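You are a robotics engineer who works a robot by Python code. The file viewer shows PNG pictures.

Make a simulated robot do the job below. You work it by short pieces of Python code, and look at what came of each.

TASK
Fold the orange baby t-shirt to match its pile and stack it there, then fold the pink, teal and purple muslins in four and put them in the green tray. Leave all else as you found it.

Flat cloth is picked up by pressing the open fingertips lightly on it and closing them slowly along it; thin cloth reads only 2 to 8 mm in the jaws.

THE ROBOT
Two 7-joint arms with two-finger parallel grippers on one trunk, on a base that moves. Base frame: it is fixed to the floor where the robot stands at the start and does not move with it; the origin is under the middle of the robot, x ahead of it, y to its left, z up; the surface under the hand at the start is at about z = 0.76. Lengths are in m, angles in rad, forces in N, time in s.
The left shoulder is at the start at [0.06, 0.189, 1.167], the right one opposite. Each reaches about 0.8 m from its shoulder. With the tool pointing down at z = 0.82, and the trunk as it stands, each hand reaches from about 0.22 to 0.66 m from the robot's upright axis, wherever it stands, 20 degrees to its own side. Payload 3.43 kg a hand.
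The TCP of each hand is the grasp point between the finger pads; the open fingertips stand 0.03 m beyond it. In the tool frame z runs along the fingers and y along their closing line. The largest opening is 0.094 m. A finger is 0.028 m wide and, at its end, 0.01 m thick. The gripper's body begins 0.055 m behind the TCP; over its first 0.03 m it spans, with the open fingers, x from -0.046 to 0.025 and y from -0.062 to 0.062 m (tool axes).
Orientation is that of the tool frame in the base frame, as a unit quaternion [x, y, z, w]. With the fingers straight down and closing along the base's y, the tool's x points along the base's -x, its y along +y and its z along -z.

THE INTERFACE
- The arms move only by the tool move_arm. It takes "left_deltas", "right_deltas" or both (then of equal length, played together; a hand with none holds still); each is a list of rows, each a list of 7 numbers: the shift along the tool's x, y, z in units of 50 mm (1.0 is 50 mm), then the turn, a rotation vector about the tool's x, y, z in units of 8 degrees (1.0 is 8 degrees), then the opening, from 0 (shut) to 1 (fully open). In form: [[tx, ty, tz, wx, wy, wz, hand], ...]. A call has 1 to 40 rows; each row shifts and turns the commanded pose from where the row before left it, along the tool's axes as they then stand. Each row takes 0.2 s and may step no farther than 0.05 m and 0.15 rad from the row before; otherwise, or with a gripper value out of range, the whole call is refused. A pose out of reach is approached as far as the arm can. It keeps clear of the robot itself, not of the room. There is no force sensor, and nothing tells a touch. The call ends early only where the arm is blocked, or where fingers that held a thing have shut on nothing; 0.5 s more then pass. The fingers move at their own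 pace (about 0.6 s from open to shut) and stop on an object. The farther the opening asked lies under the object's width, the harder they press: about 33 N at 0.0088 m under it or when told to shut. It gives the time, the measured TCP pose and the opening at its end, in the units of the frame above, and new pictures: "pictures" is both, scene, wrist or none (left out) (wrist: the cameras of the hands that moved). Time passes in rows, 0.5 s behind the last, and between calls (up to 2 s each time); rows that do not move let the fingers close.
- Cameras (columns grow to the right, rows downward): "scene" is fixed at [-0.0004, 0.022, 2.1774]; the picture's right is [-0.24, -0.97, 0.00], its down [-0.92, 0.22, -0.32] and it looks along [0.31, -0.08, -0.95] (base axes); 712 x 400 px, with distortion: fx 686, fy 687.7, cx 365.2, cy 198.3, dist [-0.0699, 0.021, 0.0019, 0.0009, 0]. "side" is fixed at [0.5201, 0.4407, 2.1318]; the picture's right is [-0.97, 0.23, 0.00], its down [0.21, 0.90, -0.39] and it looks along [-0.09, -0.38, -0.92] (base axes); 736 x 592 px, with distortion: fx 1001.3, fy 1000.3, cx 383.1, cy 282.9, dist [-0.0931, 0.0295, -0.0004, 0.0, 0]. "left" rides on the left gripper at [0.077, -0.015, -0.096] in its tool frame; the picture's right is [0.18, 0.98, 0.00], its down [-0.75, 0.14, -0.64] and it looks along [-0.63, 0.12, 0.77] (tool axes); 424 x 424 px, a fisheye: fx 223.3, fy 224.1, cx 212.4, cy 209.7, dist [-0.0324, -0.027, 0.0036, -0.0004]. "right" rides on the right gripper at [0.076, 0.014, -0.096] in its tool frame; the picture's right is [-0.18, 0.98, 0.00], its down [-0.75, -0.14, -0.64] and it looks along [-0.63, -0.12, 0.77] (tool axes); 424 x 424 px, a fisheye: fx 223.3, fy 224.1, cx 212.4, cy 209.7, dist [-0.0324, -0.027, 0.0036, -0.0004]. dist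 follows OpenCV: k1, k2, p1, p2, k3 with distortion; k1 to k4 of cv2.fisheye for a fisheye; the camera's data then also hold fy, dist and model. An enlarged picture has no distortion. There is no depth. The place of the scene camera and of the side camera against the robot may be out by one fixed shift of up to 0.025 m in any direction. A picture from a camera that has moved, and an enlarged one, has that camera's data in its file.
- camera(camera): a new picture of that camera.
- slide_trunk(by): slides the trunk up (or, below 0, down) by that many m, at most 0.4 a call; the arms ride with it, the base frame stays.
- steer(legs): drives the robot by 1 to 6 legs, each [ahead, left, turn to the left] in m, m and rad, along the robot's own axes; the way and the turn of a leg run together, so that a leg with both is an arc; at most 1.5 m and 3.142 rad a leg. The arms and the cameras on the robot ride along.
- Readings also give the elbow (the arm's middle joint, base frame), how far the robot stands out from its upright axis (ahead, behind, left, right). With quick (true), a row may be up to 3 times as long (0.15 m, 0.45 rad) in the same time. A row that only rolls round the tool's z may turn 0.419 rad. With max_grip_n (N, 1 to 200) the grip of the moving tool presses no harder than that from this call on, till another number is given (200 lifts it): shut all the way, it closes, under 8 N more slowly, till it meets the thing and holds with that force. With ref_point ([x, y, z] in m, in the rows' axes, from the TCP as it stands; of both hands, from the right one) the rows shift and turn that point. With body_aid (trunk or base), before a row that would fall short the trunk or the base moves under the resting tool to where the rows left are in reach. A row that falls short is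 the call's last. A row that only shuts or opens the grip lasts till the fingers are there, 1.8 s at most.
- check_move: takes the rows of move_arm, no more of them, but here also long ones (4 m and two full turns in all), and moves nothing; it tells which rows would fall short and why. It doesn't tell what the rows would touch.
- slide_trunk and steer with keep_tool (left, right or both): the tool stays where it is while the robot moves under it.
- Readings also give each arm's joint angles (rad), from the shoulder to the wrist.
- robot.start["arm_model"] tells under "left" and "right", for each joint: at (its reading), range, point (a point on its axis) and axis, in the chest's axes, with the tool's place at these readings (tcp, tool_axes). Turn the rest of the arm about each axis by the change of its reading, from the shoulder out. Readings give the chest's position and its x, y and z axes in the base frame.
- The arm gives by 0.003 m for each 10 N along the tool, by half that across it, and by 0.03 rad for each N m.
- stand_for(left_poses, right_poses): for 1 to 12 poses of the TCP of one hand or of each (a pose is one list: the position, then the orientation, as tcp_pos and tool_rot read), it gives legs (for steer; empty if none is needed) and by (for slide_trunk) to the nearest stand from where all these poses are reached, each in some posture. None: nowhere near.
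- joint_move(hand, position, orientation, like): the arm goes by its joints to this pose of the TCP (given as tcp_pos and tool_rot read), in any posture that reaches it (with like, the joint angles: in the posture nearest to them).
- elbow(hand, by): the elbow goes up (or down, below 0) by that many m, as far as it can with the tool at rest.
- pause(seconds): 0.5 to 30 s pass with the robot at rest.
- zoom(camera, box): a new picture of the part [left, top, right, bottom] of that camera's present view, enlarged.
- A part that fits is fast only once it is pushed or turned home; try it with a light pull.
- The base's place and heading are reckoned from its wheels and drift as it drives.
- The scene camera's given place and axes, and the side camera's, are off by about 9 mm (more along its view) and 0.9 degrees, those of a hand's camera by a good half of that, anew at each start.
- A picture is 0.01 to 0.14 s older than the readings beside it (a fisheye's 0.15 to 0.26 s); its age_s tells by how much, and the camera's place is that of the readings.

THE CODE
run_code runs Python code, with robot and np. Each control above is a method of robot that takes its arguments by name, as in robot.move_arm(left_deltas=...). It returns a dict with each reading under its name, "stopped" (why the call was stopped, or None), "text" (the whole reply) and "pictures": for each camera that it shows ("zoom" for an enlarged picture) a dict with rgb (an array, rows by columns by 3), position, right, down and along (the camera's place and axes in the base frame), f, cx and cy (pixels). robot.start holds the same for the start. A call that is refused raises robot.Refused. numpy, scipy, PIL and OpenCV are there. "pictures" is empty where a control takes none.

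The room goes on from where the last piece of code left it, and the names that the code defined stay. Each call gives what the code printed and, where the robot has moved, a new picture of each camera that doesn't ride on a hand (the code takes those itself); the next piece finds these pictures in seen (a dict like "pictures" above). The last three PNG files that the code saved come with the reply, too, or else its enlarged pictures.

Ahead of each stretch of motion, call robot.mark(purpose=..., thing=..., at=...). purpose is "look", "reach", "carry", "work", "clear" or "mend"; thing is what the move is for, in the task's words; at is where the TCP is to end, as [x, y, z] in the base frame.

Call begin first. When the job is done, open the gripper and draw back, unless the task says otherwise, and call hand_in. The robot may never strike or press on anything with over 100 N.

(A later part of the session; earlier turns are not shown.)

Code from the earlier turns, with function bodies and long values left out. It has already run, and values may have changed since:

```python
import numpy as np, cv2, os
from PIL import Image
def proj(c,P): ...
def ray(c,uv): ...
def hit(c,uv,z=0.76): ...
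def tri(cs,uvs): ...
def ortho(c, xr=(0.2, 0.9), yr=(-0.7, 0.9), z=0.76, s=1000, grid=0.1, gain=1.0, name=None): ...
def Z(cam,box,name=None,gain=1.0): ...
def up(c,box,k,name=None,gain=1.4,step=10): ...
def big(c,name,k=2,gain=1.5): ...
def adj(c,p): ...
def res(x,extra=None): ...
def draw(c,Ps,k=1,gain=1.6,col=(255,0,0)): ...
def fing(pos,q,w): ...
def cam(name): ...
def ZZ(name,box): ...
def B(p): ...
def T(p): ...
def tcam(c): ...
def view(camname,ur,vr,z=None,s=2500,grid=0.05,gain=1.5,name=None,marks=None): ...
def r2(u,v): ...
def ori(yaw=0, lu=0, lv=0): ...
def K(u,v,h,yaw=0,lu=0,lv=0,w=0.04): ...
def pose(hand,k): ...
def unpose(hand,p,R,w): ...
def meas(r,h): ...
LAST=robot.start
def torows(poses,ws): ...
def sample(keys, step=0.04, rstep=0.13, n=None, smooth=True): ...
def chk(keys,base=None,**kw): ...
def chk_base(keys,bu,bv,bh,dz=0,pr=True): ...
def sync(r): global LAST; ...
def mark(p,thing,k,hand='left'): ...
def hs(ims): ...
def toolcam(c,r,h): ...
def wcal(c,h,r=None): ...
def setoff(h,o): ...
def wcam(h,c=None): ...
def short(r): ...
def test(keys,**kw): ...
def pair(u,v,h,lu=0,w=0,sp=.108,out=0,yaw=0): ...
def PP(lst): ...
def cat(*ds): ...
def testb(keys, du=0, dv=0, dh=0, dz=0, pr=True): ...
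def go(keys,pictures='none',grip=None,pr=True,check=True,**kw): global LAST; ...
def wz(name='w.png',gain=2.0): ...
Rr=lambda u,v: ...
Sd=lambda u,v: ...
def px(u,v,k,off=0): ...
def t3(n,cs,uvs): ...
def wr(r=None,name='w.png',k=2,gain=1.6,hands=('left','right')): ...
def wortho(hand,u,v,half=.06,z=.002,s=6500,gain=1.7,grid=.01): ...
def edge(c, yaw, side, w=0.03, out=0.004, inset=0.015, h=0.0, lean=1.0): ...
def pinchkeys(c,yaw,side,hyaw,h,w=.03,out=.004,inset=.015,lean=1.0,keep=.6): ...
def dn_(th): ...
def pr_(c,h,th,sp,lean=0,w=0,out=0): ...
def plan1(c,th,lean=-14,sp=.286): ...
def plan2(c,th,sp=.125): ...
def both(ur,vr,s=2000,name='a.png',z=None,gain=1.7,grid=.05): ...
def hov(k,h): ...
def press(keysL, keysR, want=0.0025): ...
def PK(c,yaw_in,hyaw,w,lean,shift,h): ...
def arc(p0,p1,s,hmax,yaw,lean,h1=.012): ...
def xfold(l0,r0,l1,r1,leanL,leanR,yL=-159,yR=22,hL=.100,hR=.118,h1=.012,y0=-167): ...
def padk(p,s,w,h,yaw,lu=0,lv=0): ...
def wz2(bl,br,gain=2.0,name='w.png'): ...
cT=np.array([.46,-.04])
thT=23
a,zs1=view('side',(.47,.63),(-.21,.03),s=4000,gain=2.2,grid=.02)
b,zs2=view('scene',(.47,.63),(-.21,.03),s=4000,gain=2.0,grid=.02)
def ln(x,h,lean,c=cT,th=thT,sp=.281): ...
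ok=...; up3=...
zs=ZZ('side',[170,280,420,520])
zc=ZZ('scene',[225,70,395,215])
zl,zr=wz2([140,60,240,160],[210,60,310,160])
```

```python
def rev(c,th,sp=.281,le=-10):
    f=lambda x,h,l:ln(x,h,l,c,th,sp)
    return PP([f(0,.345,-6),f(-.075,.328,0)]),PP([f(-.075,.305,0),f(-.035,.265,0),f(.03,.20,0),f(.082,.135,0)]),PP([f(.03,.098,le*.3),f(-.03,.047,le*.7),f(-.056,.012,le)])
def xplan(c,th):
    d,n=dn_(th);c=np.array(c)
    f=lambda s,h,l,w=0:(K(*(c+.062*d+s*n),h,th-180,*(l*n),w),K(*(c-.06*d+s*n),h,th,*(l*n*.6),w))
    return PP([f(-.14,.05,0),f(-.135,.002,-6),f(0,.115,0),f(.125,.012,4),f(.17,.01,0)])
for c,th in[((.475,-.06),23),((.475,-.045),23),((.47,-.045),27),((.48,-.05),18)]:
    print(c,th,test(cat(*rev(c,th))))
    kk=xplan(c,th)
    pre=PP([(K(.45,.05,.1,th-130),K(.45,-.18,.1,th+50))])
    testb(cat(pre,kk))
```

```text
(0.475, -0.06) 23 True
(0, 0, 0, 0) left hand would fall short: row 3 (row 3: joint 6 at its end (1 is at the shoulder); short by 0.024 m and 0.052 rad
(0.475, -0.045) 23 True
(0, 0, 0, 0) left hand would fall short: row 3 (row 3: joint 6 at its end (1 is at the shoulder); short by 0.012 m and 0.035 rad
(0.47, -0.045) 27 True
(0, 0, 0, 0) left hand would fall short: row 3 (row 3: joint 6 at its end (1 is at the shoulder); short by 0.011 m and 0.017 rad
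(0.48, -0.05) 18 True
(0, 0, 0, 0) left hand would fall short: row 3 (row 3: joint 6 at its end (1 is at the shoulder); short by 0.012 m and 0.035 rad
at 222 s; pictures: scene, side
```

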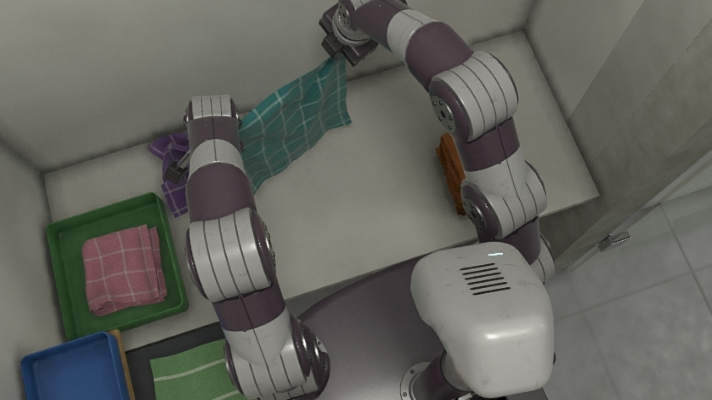

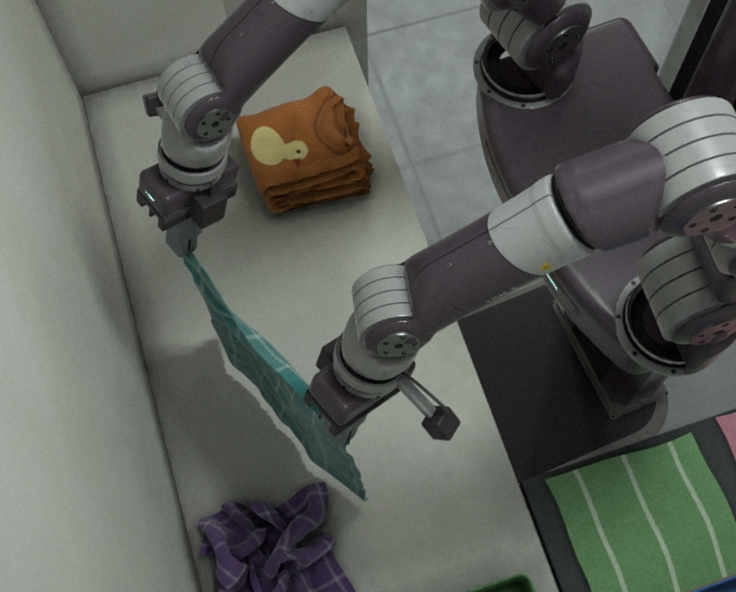

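```python
def xplan(c,th):
    d,n=dn_(th);c=np.array(c)
    f=lambda s,h,l,w=0:(K(*(c+.062*d+s*n),h,th-180,*(l*n),w),K(*(c-.06*d+s*n),h,th,*(l*n*.6),w))
    return PP([f(-.145,.03,0),f(-.135,.002,-3),f(0,.115,0),f(.125,.012,4),f(.17,.01,0)])
for c,th in[((.462,-.035),24),((.455,-.04),24),((.46,-.025),26)]:
    print(c,th,test(cat(*rev(c,th))))
    testb(cat(PP([(K(.45,.05,.1,th-130),K(.45,-.18,.1,th+50))]),xplan(c,th)))
```

```text
(0.462, -0.035) 24 True
(0, 0, 0, 0) ok
(0.455, -0.04) 24 True
(0, 0, 0, 0) ok
(0.46, -0.025) 26 True
(0, 0, 0, 0) ok
at 222 s; pictures: scene, side
```

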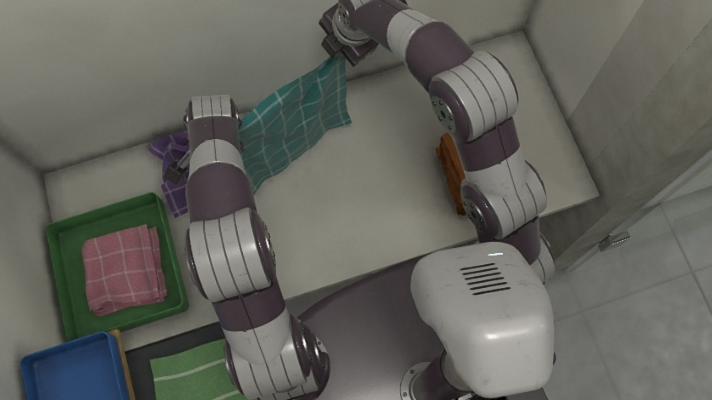

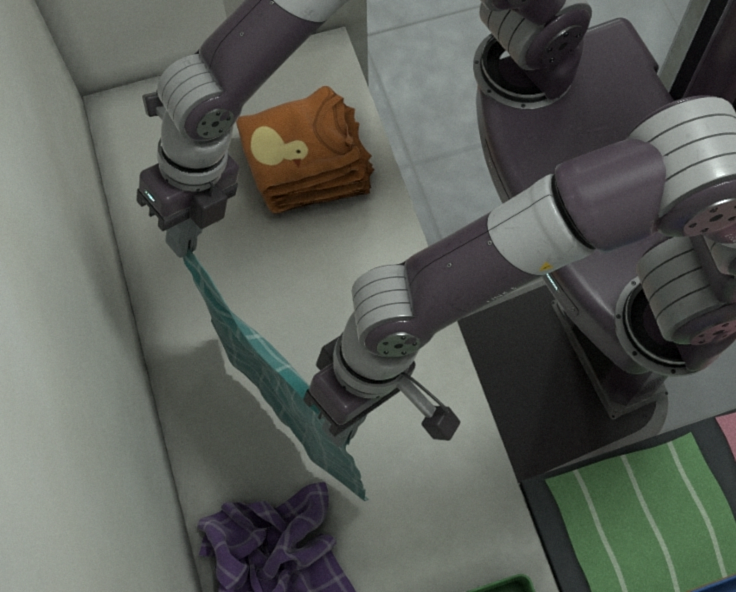

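```python
cT=np.array([.46,-.035]);thT=24
f=lambda x,h,l:ln(x,h,l,cT,thT,.281)
ks=PP([f(.02,.345,-8),f(-.06,.338,-1),f(-.076,.322,0),f(-.06,.30,0),f(-.02,.262,0),f(.045,.197,0),f(.082,.14,0)])
mark('work','teal muslin',ks['left'][-1])
r=go(ks,step=[.035,.03,.012,.02,.028,.03,.03],pictures='wrist')
wr(r);both((.28,.66),(-.25,.20),s=1700)
```

```text
left 19 rows; meas [  0.4773   0.1257   0.1405 -66.0265   0.      -0.       0.0023] err mm [-0.5 -1.   0.5]
right 19 rows; meas [  0.591   -0.1316   0.14   113.8747  -0.1336  -0.1862   0.0023] err mm [-1.  -1.6  0. ]
at 228 s; pictures: scene, side, w.png, a.png
```

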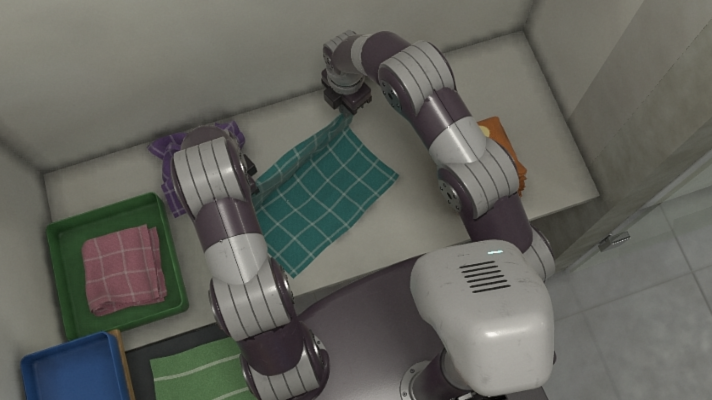

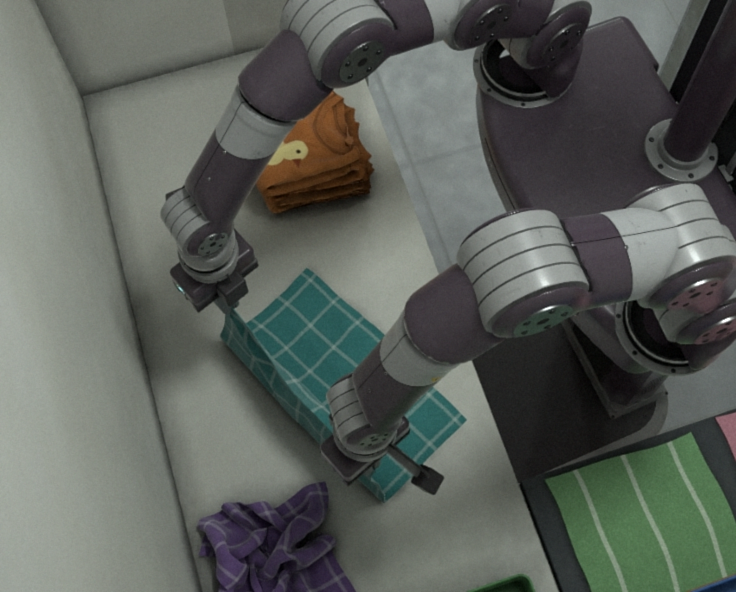

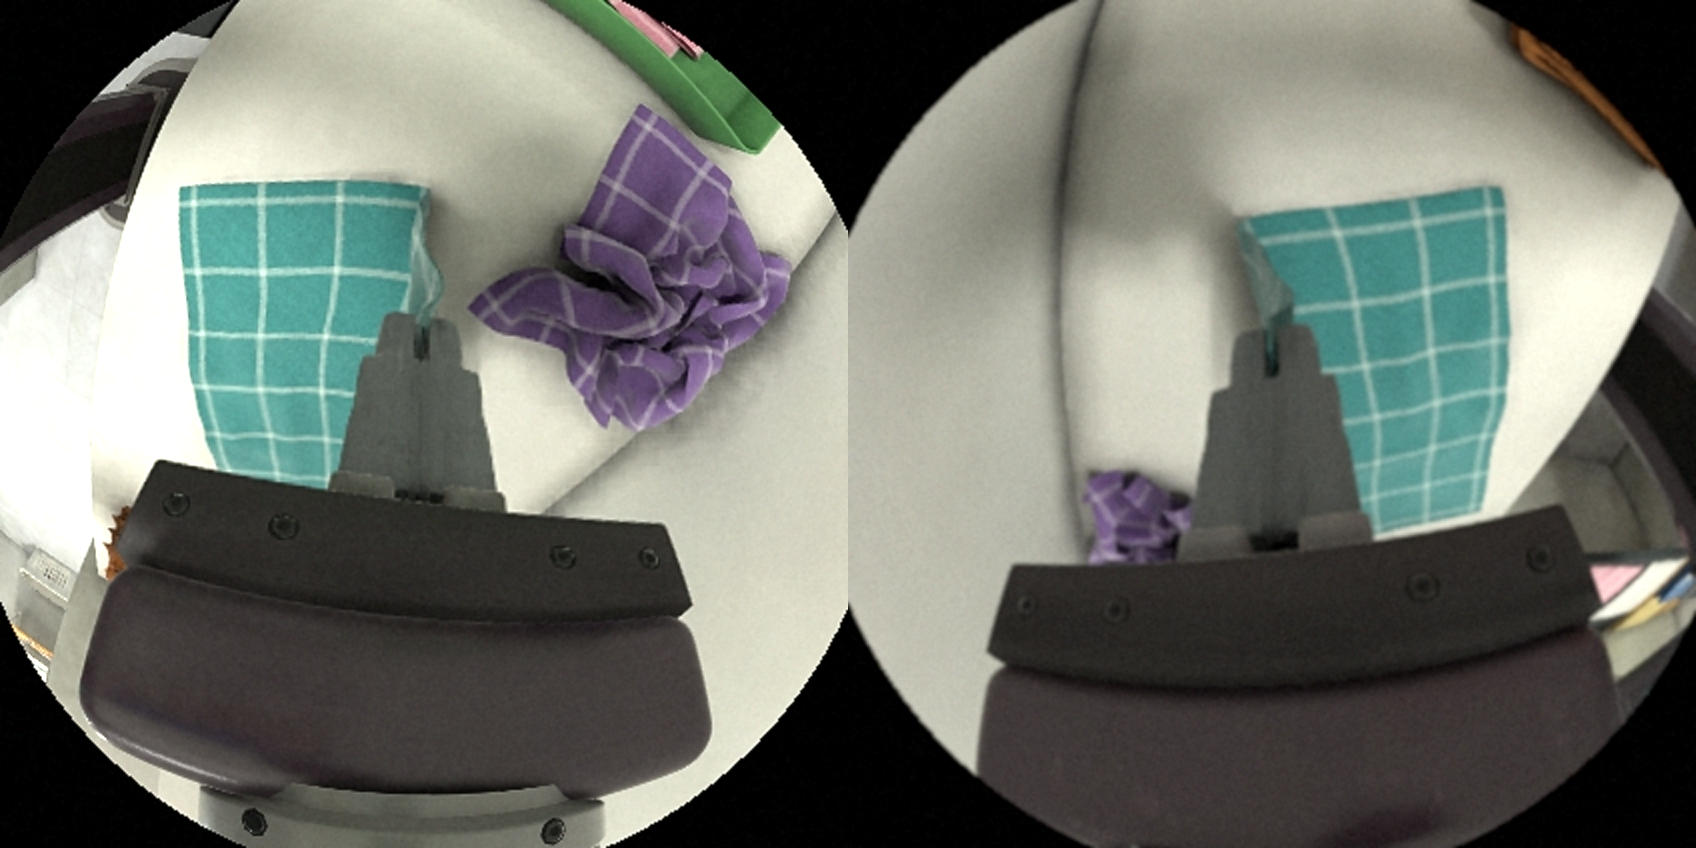

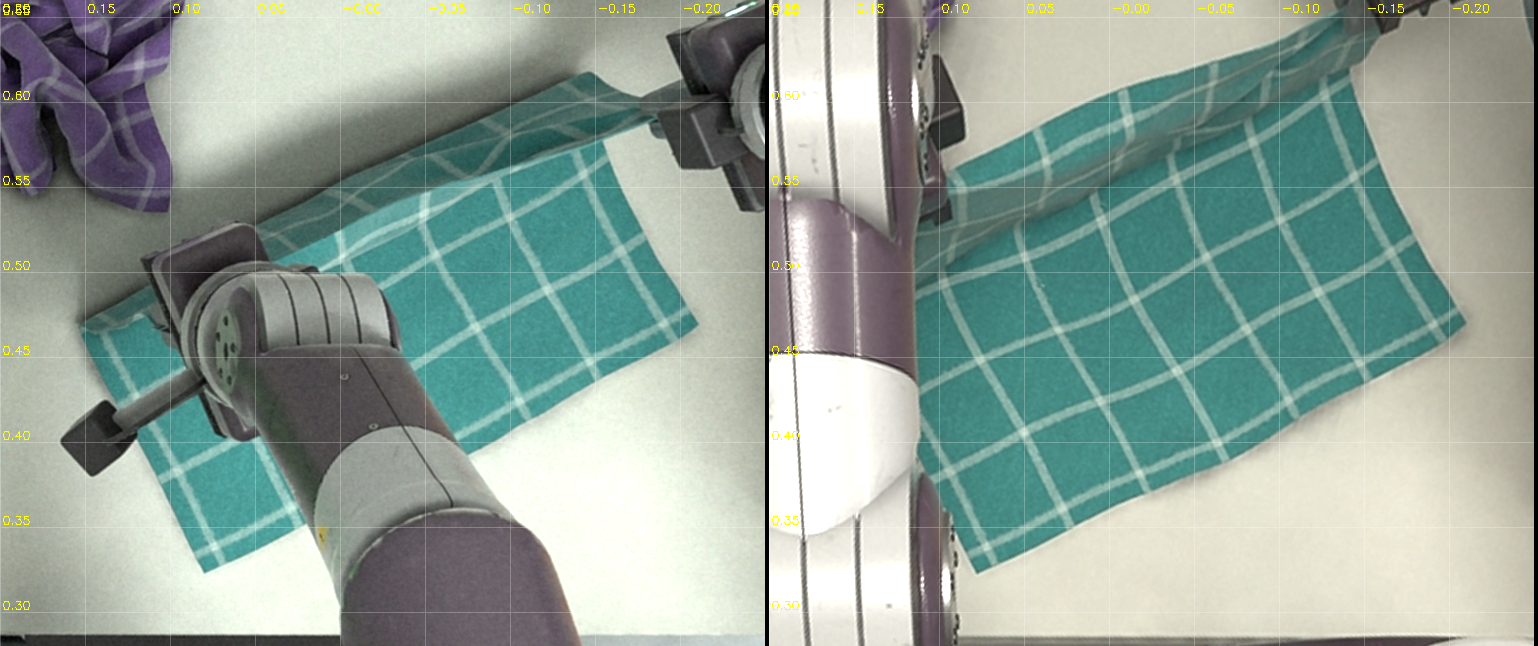

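```python
thT=26.6;d,n=dn_(thT)
cl=np.array([.323,.080]);cr=np.array([.469,-.211])
eL=cl-.0085*n+.022*d;eR=cr+.0295*n+.030*d
def fb(x,h,le): return K(*(eL+x*d),h,thT-90,*(le*d),0),K(*(eR+x*d),h,thT+90,*(le*d),0)
ks=PP([fb(.085,.102,-3),fb(.035,.058,-7),fb(.012,.03,-10)])
print(test(cat(ks,PP([fb(0,.01,-12),fb(-.01,.04,-12)]))))
mark('work','teal muslin',fb(0,.01,-12)[0])
r=go(ks,step=.025,pictures='wrist')
wr(r)
Image.fromarray(hs([wortho('left',.35,.08,.06,s=6000),wortho('right',.49,-.19,.06,s=6000)])).save('a.png')
```

```text
7 rows left hand would fall short: row 5 (row 5: joint 3 at its end (1 is at the shoulder); short by 0.008 m and 0.017 rad
False
left 8 rows; meas [  0.357    0.086    0.0306 -63.4768  -8.7707  -4.2937   0.0023] err mm [-0.2 -1.6  0.6]
right 8 rows; meas [  0.493   -0.1665   0.03   116.5232  -8.9636  -4.5773   0.0023] err mm [-0.3 -0.6 -0. ]
at 230 s; pictures: scene, side, w.png, a.png
```

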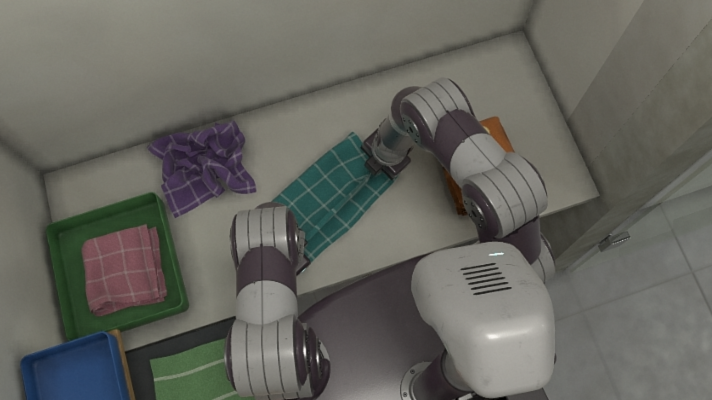

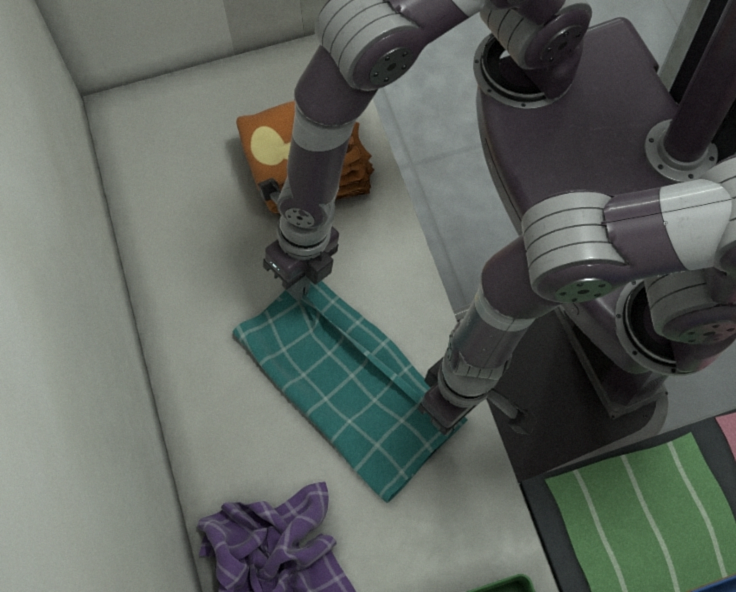

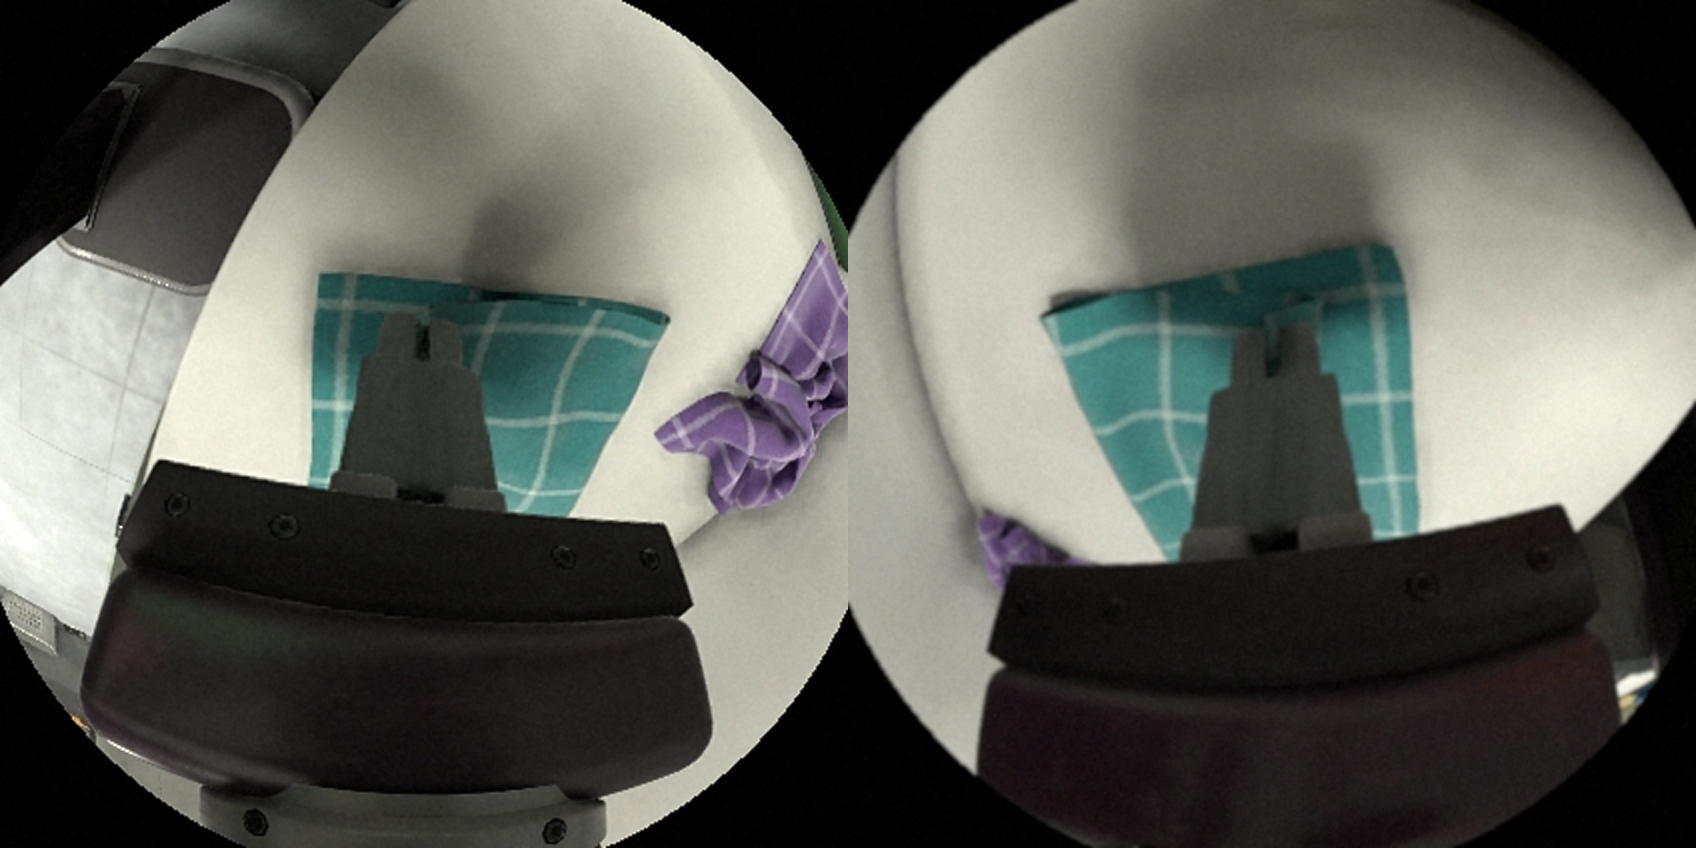

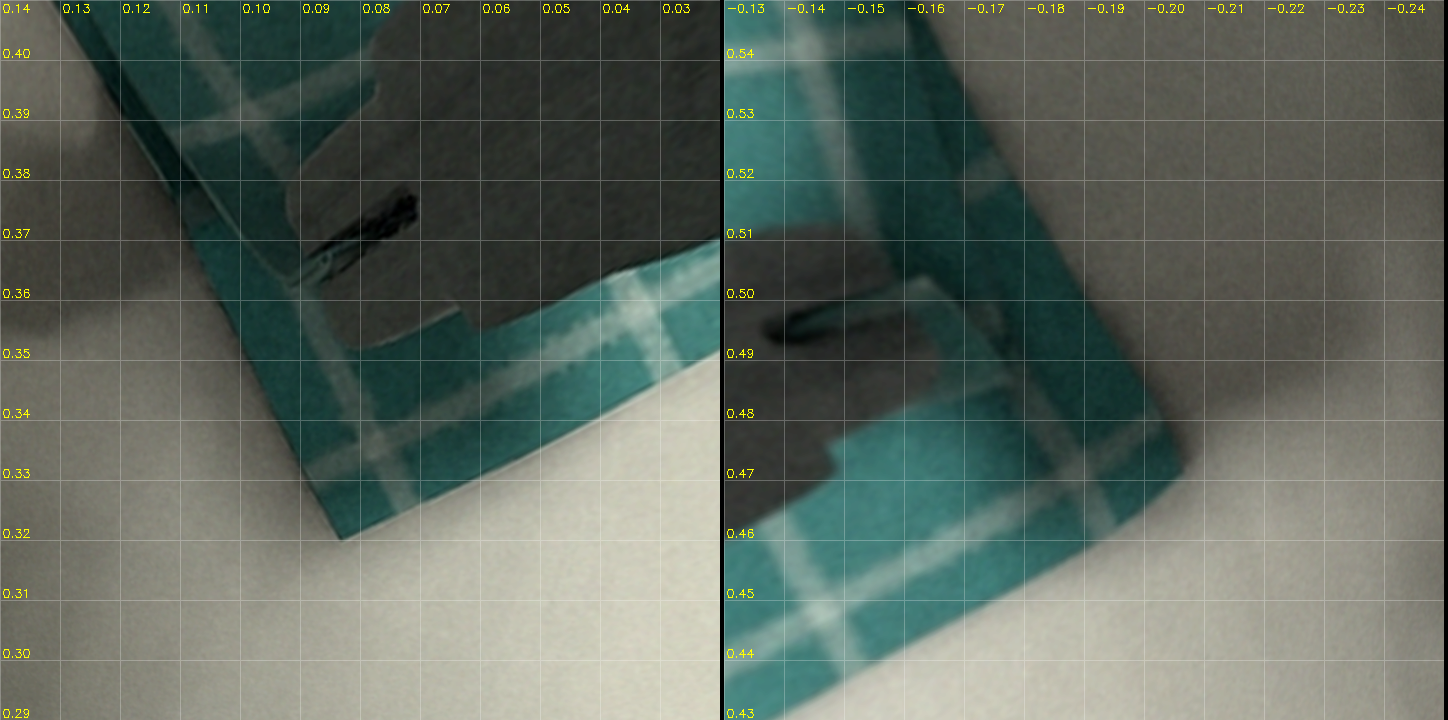

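```python
zl,zr=wz2([150,110,290,250],[140,110,280,250],gain=2.6)
a,zs1=view('side',(.30,.64),(-.23,.17),s=2600,gain=2.2,grid=.02,name='a.png')
```

```text
at 230 s; pictures: w.png, a.png
```

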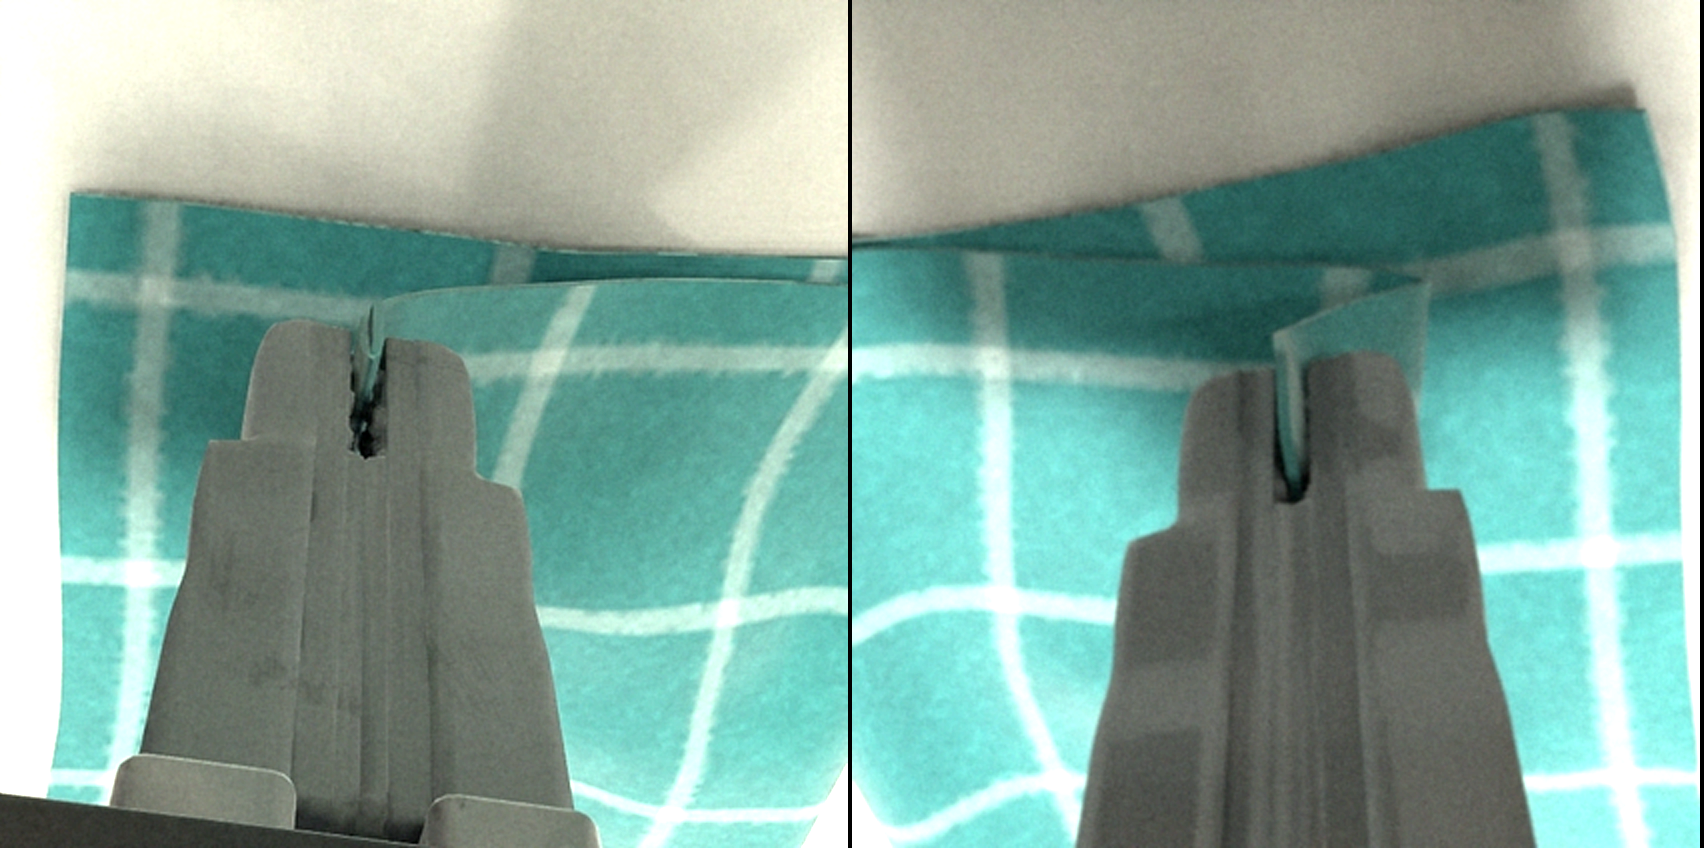

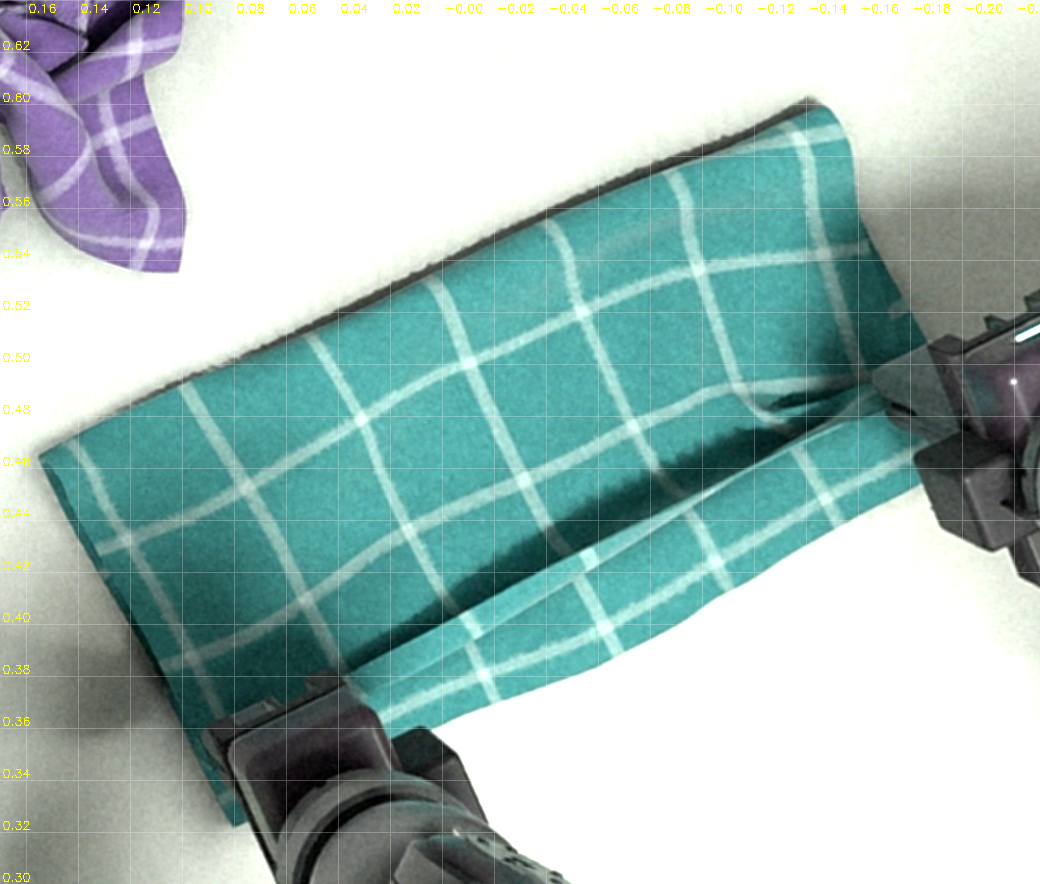

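```python
cl=np.array([.320,.083]);cr=np.array([.471,-.206])
thT=27.3;d,n=dn_(thT)
def fb(xl,hl,xr,hr,le,w=0): return K(*(cl-.010*n+xl*d),hl,thT-90,*(le*.5*d),w),K(*(cr+.028*n+xr*d),hr,thT+90,*(le*d),w)
ks=PP([fb(.08,.085,.085,.09,-5),fb(.145,.128,.16,.13,0),fb(.152,.122,.174,.112,0),fb(.11,.085,.125,.075,-3),fb(.062,.048,.075,.04,-7),fb(.034,.024,.046,.02,-10)])
print([round(float(np.linalg.norm(a[:3]-b[:3])),3) for a,b in zip(ks['left'],ks['right'])])
ok=test(cat(ks,PP([fb(.02,.01,.025,.01,-10),fb(0,.04,0,.04,-10)])));print(ok)
if ok:
    mark('mend','teal muslin',ks['right'][-1],'right')
    r=go(ks,step=.032)
    zl,zr=wz2([130,100,300,270],[110,100,280,270],gain=2.4)
    a,zs1=view('side',(.30,.64),(-.23,.17),s=2600,gain=2.2,grid=.02,name='a.png')
```

```text
[0.288, 0.289, 0.289, 0.289, 0.289, 0.288]
13 rows left hand would fall short: row 3 (row 3: the arm can't take that pose from this posture; short by 0.008 m and 0.0 rad
False
at 230 s; pictures: scene, side
```

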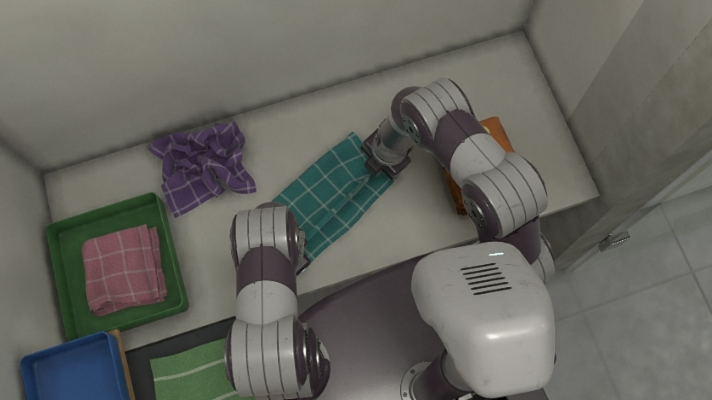

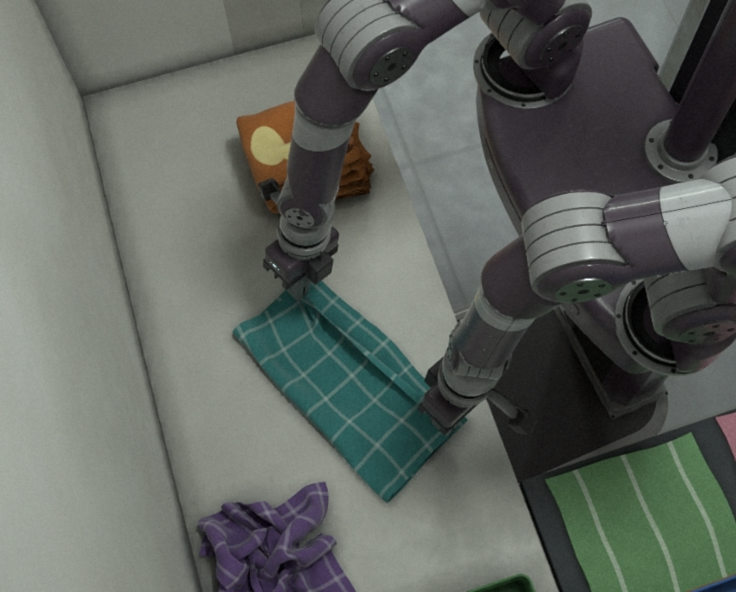

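```python
print(LAST['left_joint angles'],LAST['right_joint angles'])
def mk(ls):
    X=[(.08,.085,.085,.09,-5),(.145,.128,.16,.13,0),(.152,.122,.174,.112,0),(.11,.085,.125,.075,-3),(.062,.048,.075,.04,-7),(.034,.024,.046,.02,-10),(.02,.01,.025,.01,-10),(0,.04,0,.04,-10)]
    o=[]
    for x,l in zip(X,ls):
        a,b=fb(*x);a[4:6]=l;o.append((a,b))
    return PP(o)
for ls in ([(-4,0),(0,0),(0,0),(0,0),(0,0),(0,0),(0,0),(0,0)],
           [(-2,-3),(2,-1),(2,0),(1,0),(0,0),(0,0),(0,0),(0,0)],
           [(-6,-4),(-2,-3),(-1,-2),(0,0),(0,0),(0,0),(0,0),(0,0)],
           [(0,0),(2,0),(2,0),(1,0),(0,0),(0,0),(0,0),(0,0)]):
    print(ls[:2],test(mk(ls),step=.032))
```

```text
[-0.314, -0.049, 1.646, 1.429, -1.754, 0.11, 0.866] [-0.145, 0.445, 1.117, 1.368, 0.815, 0.056, -2.608]
16 rows left hand would fall short: row 5, 6 (row 5: the arm can't take that pose from this posture; short by 0.029 m and 0.035 rad
[(-4, 0), (0, 0)] False
16 rows left hand would fall short: row 4 (row 4: the arm can't take that pose from this posture; short by 0.007 m and 0.0 rad
[(-2, -3), (2, -1)] False
[(-6, -4), (-2, -3)] True
16 rows left hand would fall short: row 4 (row 4: the arm can't take that pose from this posture; short by 0.019 m and 0.017 rad
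[(0, 0), (2, 0)] False
at 230 s; pictures: scene, side
```

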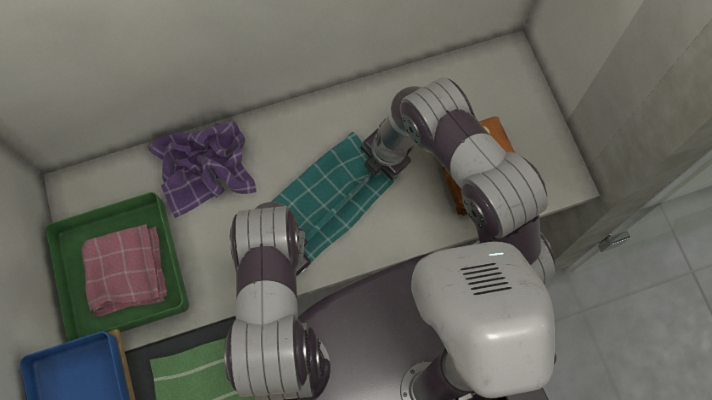

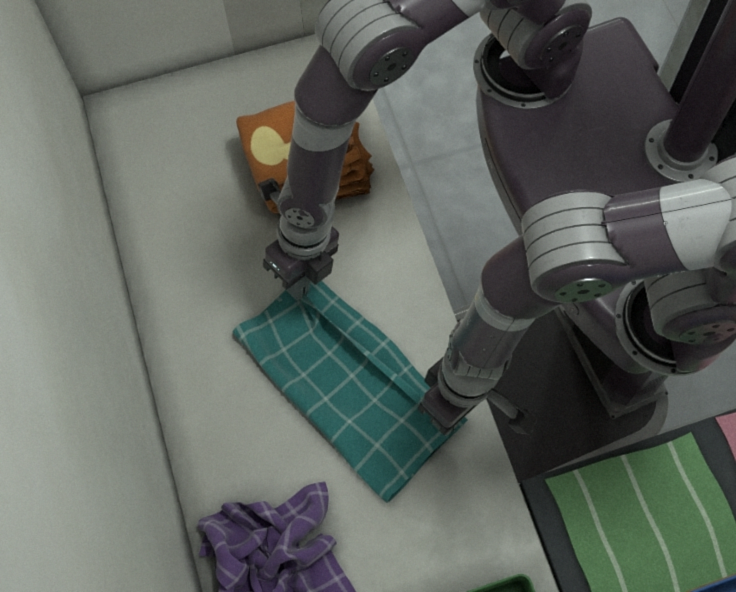

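```python
X=[(.08,.085,.085,.09,-6),(.145,.128,.16,.13,-2),(.152,.122,.174,.112,-1),(.11,.085,.125,.075,0),(.062,.048,.075,.04,0),(.034,.024,.046,.02,0),(.02,.01,.025,.01,0),(0,.04,0,.04,0)]
LS=[(-6,-4),(-2,-3),(-1,-2),(0,0),(0,0),(0,0),(0,0),(0,0)]
o=[]
for x,l in zip(X,LS):
    a,b=fb(*x);a[4:6]=l;o.append((a,b))
ok=test(PP(o),step=.032);print(ok)
if ok:
    mark('mend','teal muslin',o[5][1],'right')
    r=go(PP(o[:6]),step=.032)
    print(LAST['left_joint angles'],LAST['right_joint angles'])
    zl,zr=wz2([130,100,300,270],[110,100,280,270],gain=2.4)
    a,zs1=view('side',(.30,.64),(-.23,.17),s=2600,gain=2.2,grid=.02,name='a.png')
```

```text
True
left 13 rows; meas [  0.3534   0.0881   0.0235 -62.6861   0.095   -0.064    0.0023] err mm [-1.4 -1.6 -0.5]
right 13 rows; meas [  0.4985  -0.1605   0.0202 117.1583  -0.2232  -0.1259   0.0023] err mm [-0.6 -0.5  0.2]
[-0.206, 1.08, 0.002, 2.382, 0.005, -0.325, -0.983] [-0.183, 1.023, 0.157, 1.836, 0.009, 0.12, -1.778]
at 234 s; pictures: scene, side, w.png, a.png
```

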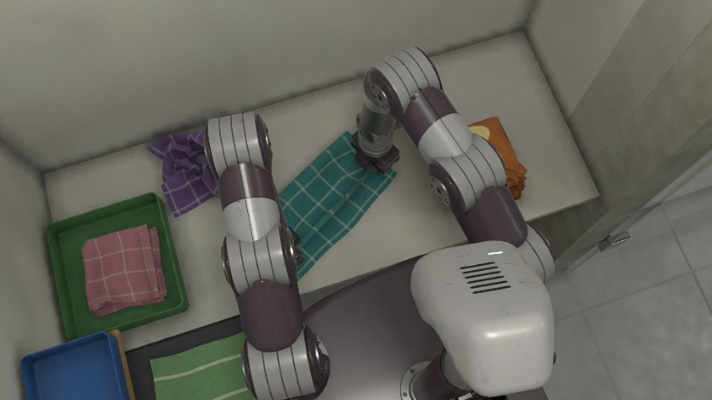

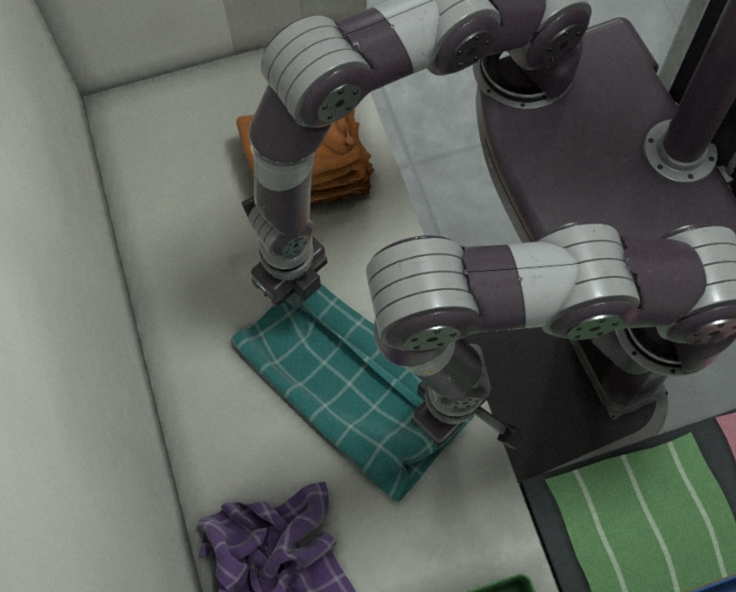

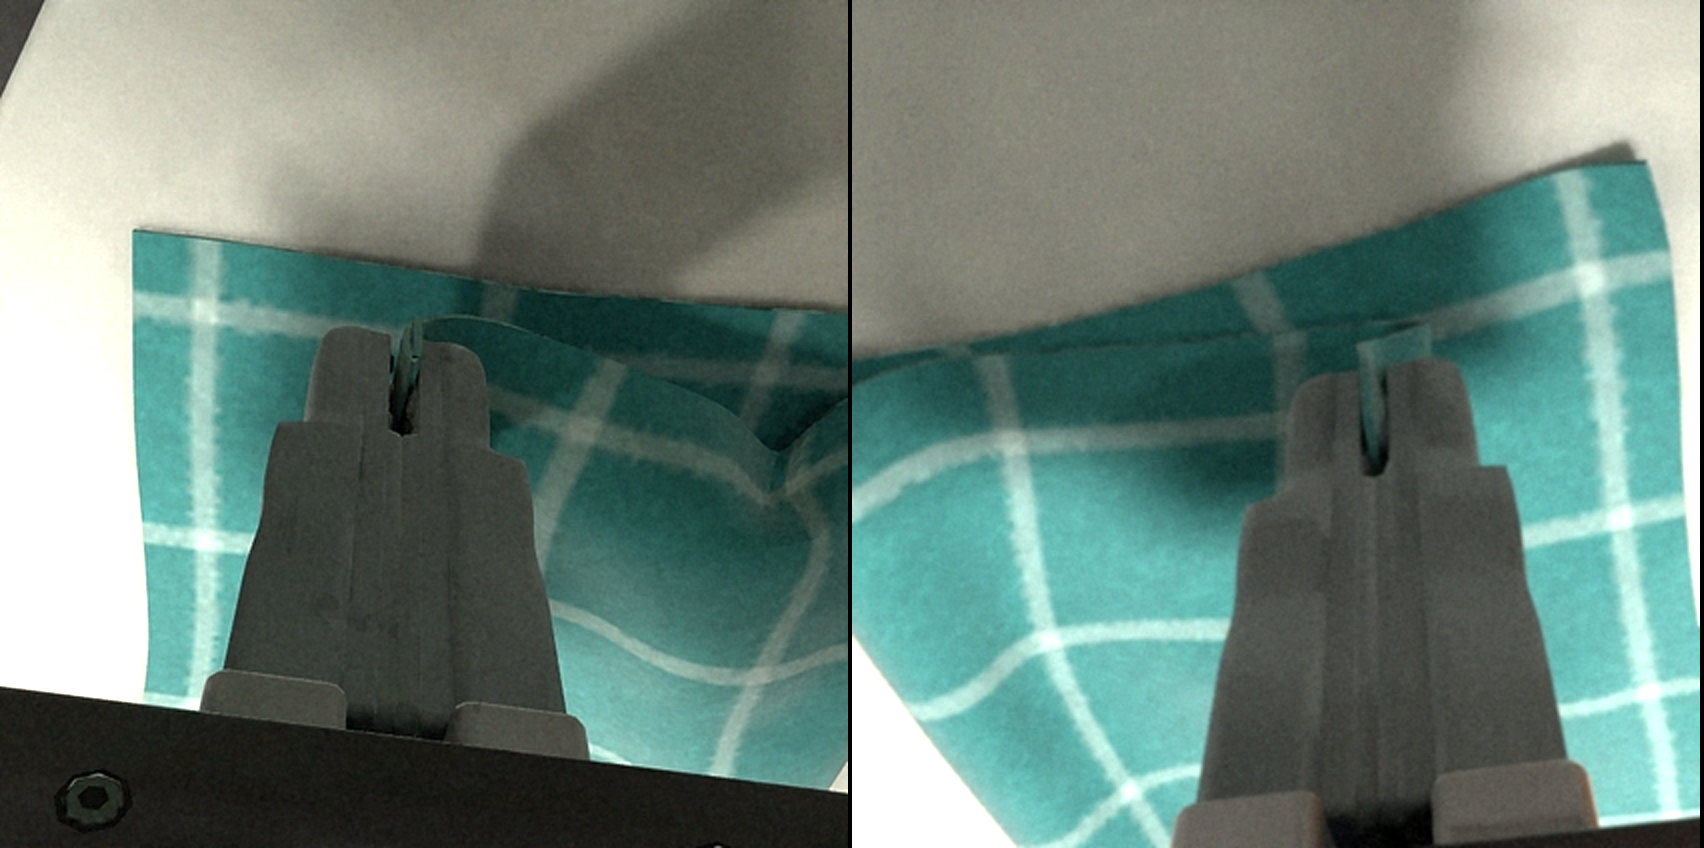

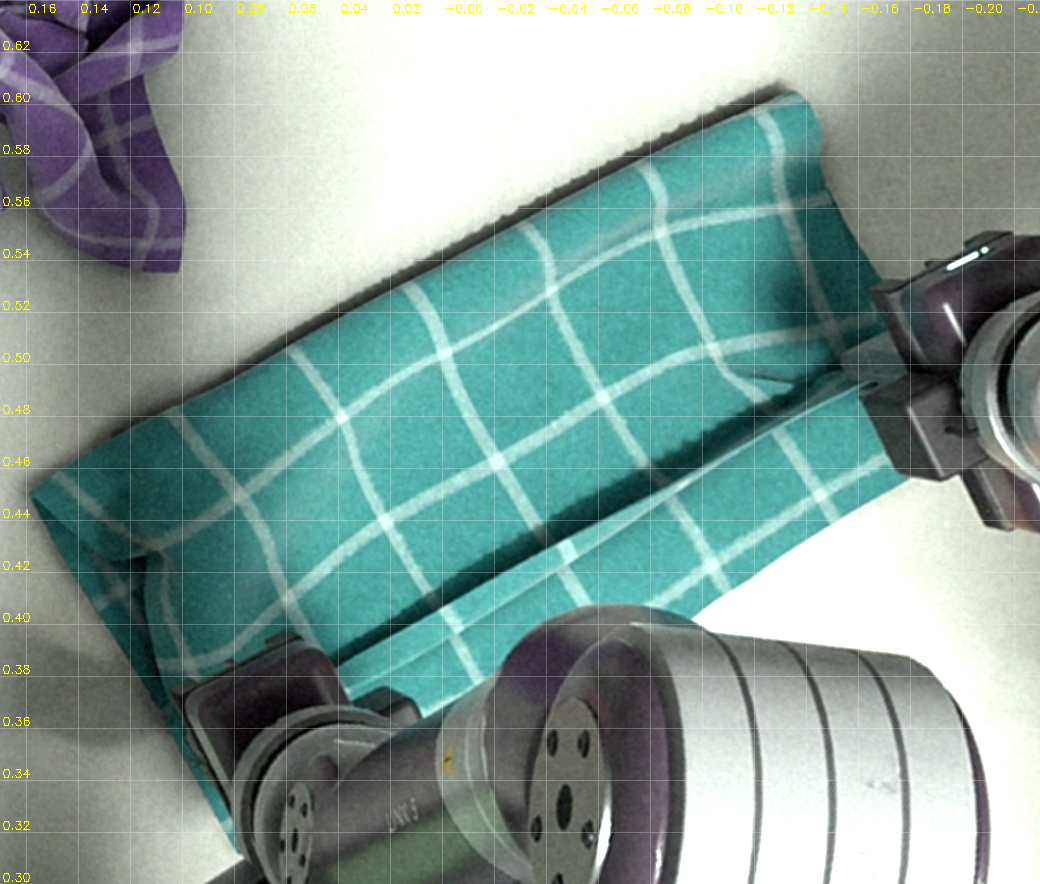

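```python
Image.fromarray(hs([wortho('left',.38,.10,.09,s=4500),wortho('right',.53,-.16,.09,s=4500)])).save('a.png')
```

```text
at 234 s; pictures: a.png
```

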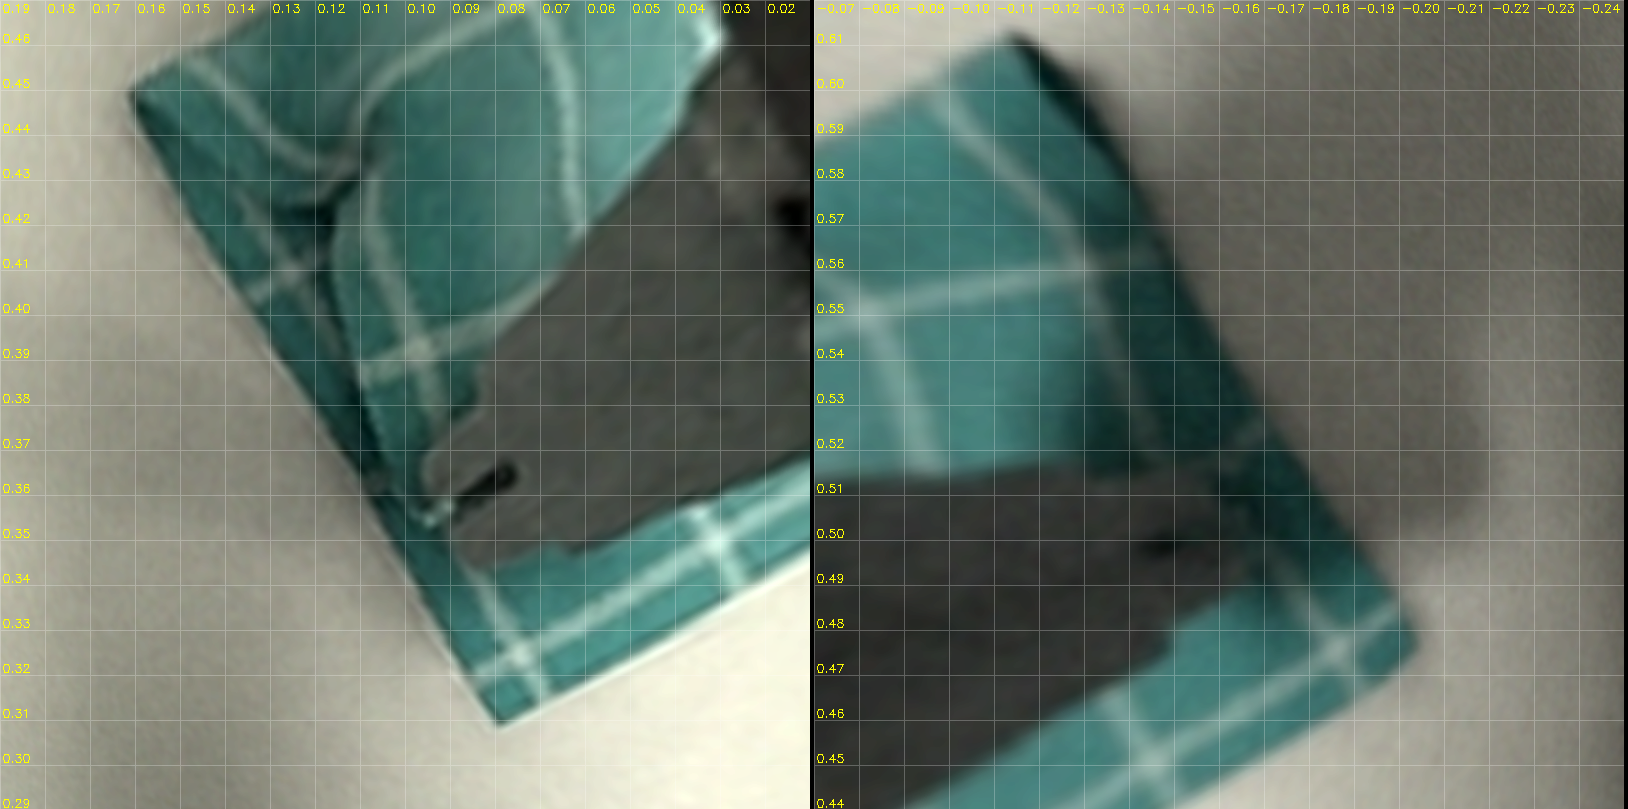

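```python
cl=np.array([.309,.079]);cr=np.array([.476,-.204]);thT=30.5;d,n=dn_(thT)
def fb(xl,hl,xr,hr,w=0): return K(*(cl-.012*n+(xl-w/2)*d),hl,thT-90,0,0,w),K(*(cr+.025*n+(xr-w/2)*d),hr,thT+90,0,0,w)
o=[fb(.022,.0105,.031,.008),fb(.021,.0095,.030,.0065,.022),fb(0,.0095,.008,.008,.024),fb(-.004,.04,.004,.04,.03)]
print(o[-1])
ok=test(PP(o),n=[3,2,3,2]);print(ok)
if ok:
    mark('work','teal muslin',o[0][0]);r=go(PP(o[:1]),n=[3])
    mark('clear','teal muslin',o[-1][0]);r=go(PP(o[1:]),n=[2,3,2])
    zl,zr=wz2([130,100,340,270],[80,100,290,270],gain=2.2)
    a,zs1=view('side',(.29,.64),(-.23,.17),s=2600,gain=2.2,grid=.02,name='a.png')
```

```text
(array([  0.2987,   0.059 ,   0.04  , -59.5   ,   0.    ,   0.    ,   0.03  ]), array([  0.4538,  -0.188 ,   0.04  , 120.5   ,   0.    ,   0.    ,   0.03  ]))
True
left 3 rows; meas [  0.3334   0.0784   0.0105 -59.6118  -0.2197  -0.1321   0.0023] err mm [-0.6 -1.4  0. ]
right 3 rows; meas [  0.4891  -0.1664   0.0078 120.2863   0.1671  -0.3779   0.0023] err mm [-0.9  0.3 -0.2]
left 7 rows; meas [  0.2974   0.0577   0.0398 -59.6118  -0.1229  -0.1936   0.0296] err mm [-1.4 -1.3 -0.2]
right 7 rows; meas [  0.4532  -0.1888   0.0402 120.5425  -0.0613  -0.0968   0.0296] err mm [-0.6 -0.7  0.2]
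at 237 s; pictures: scene, side, w.png, a.png
```

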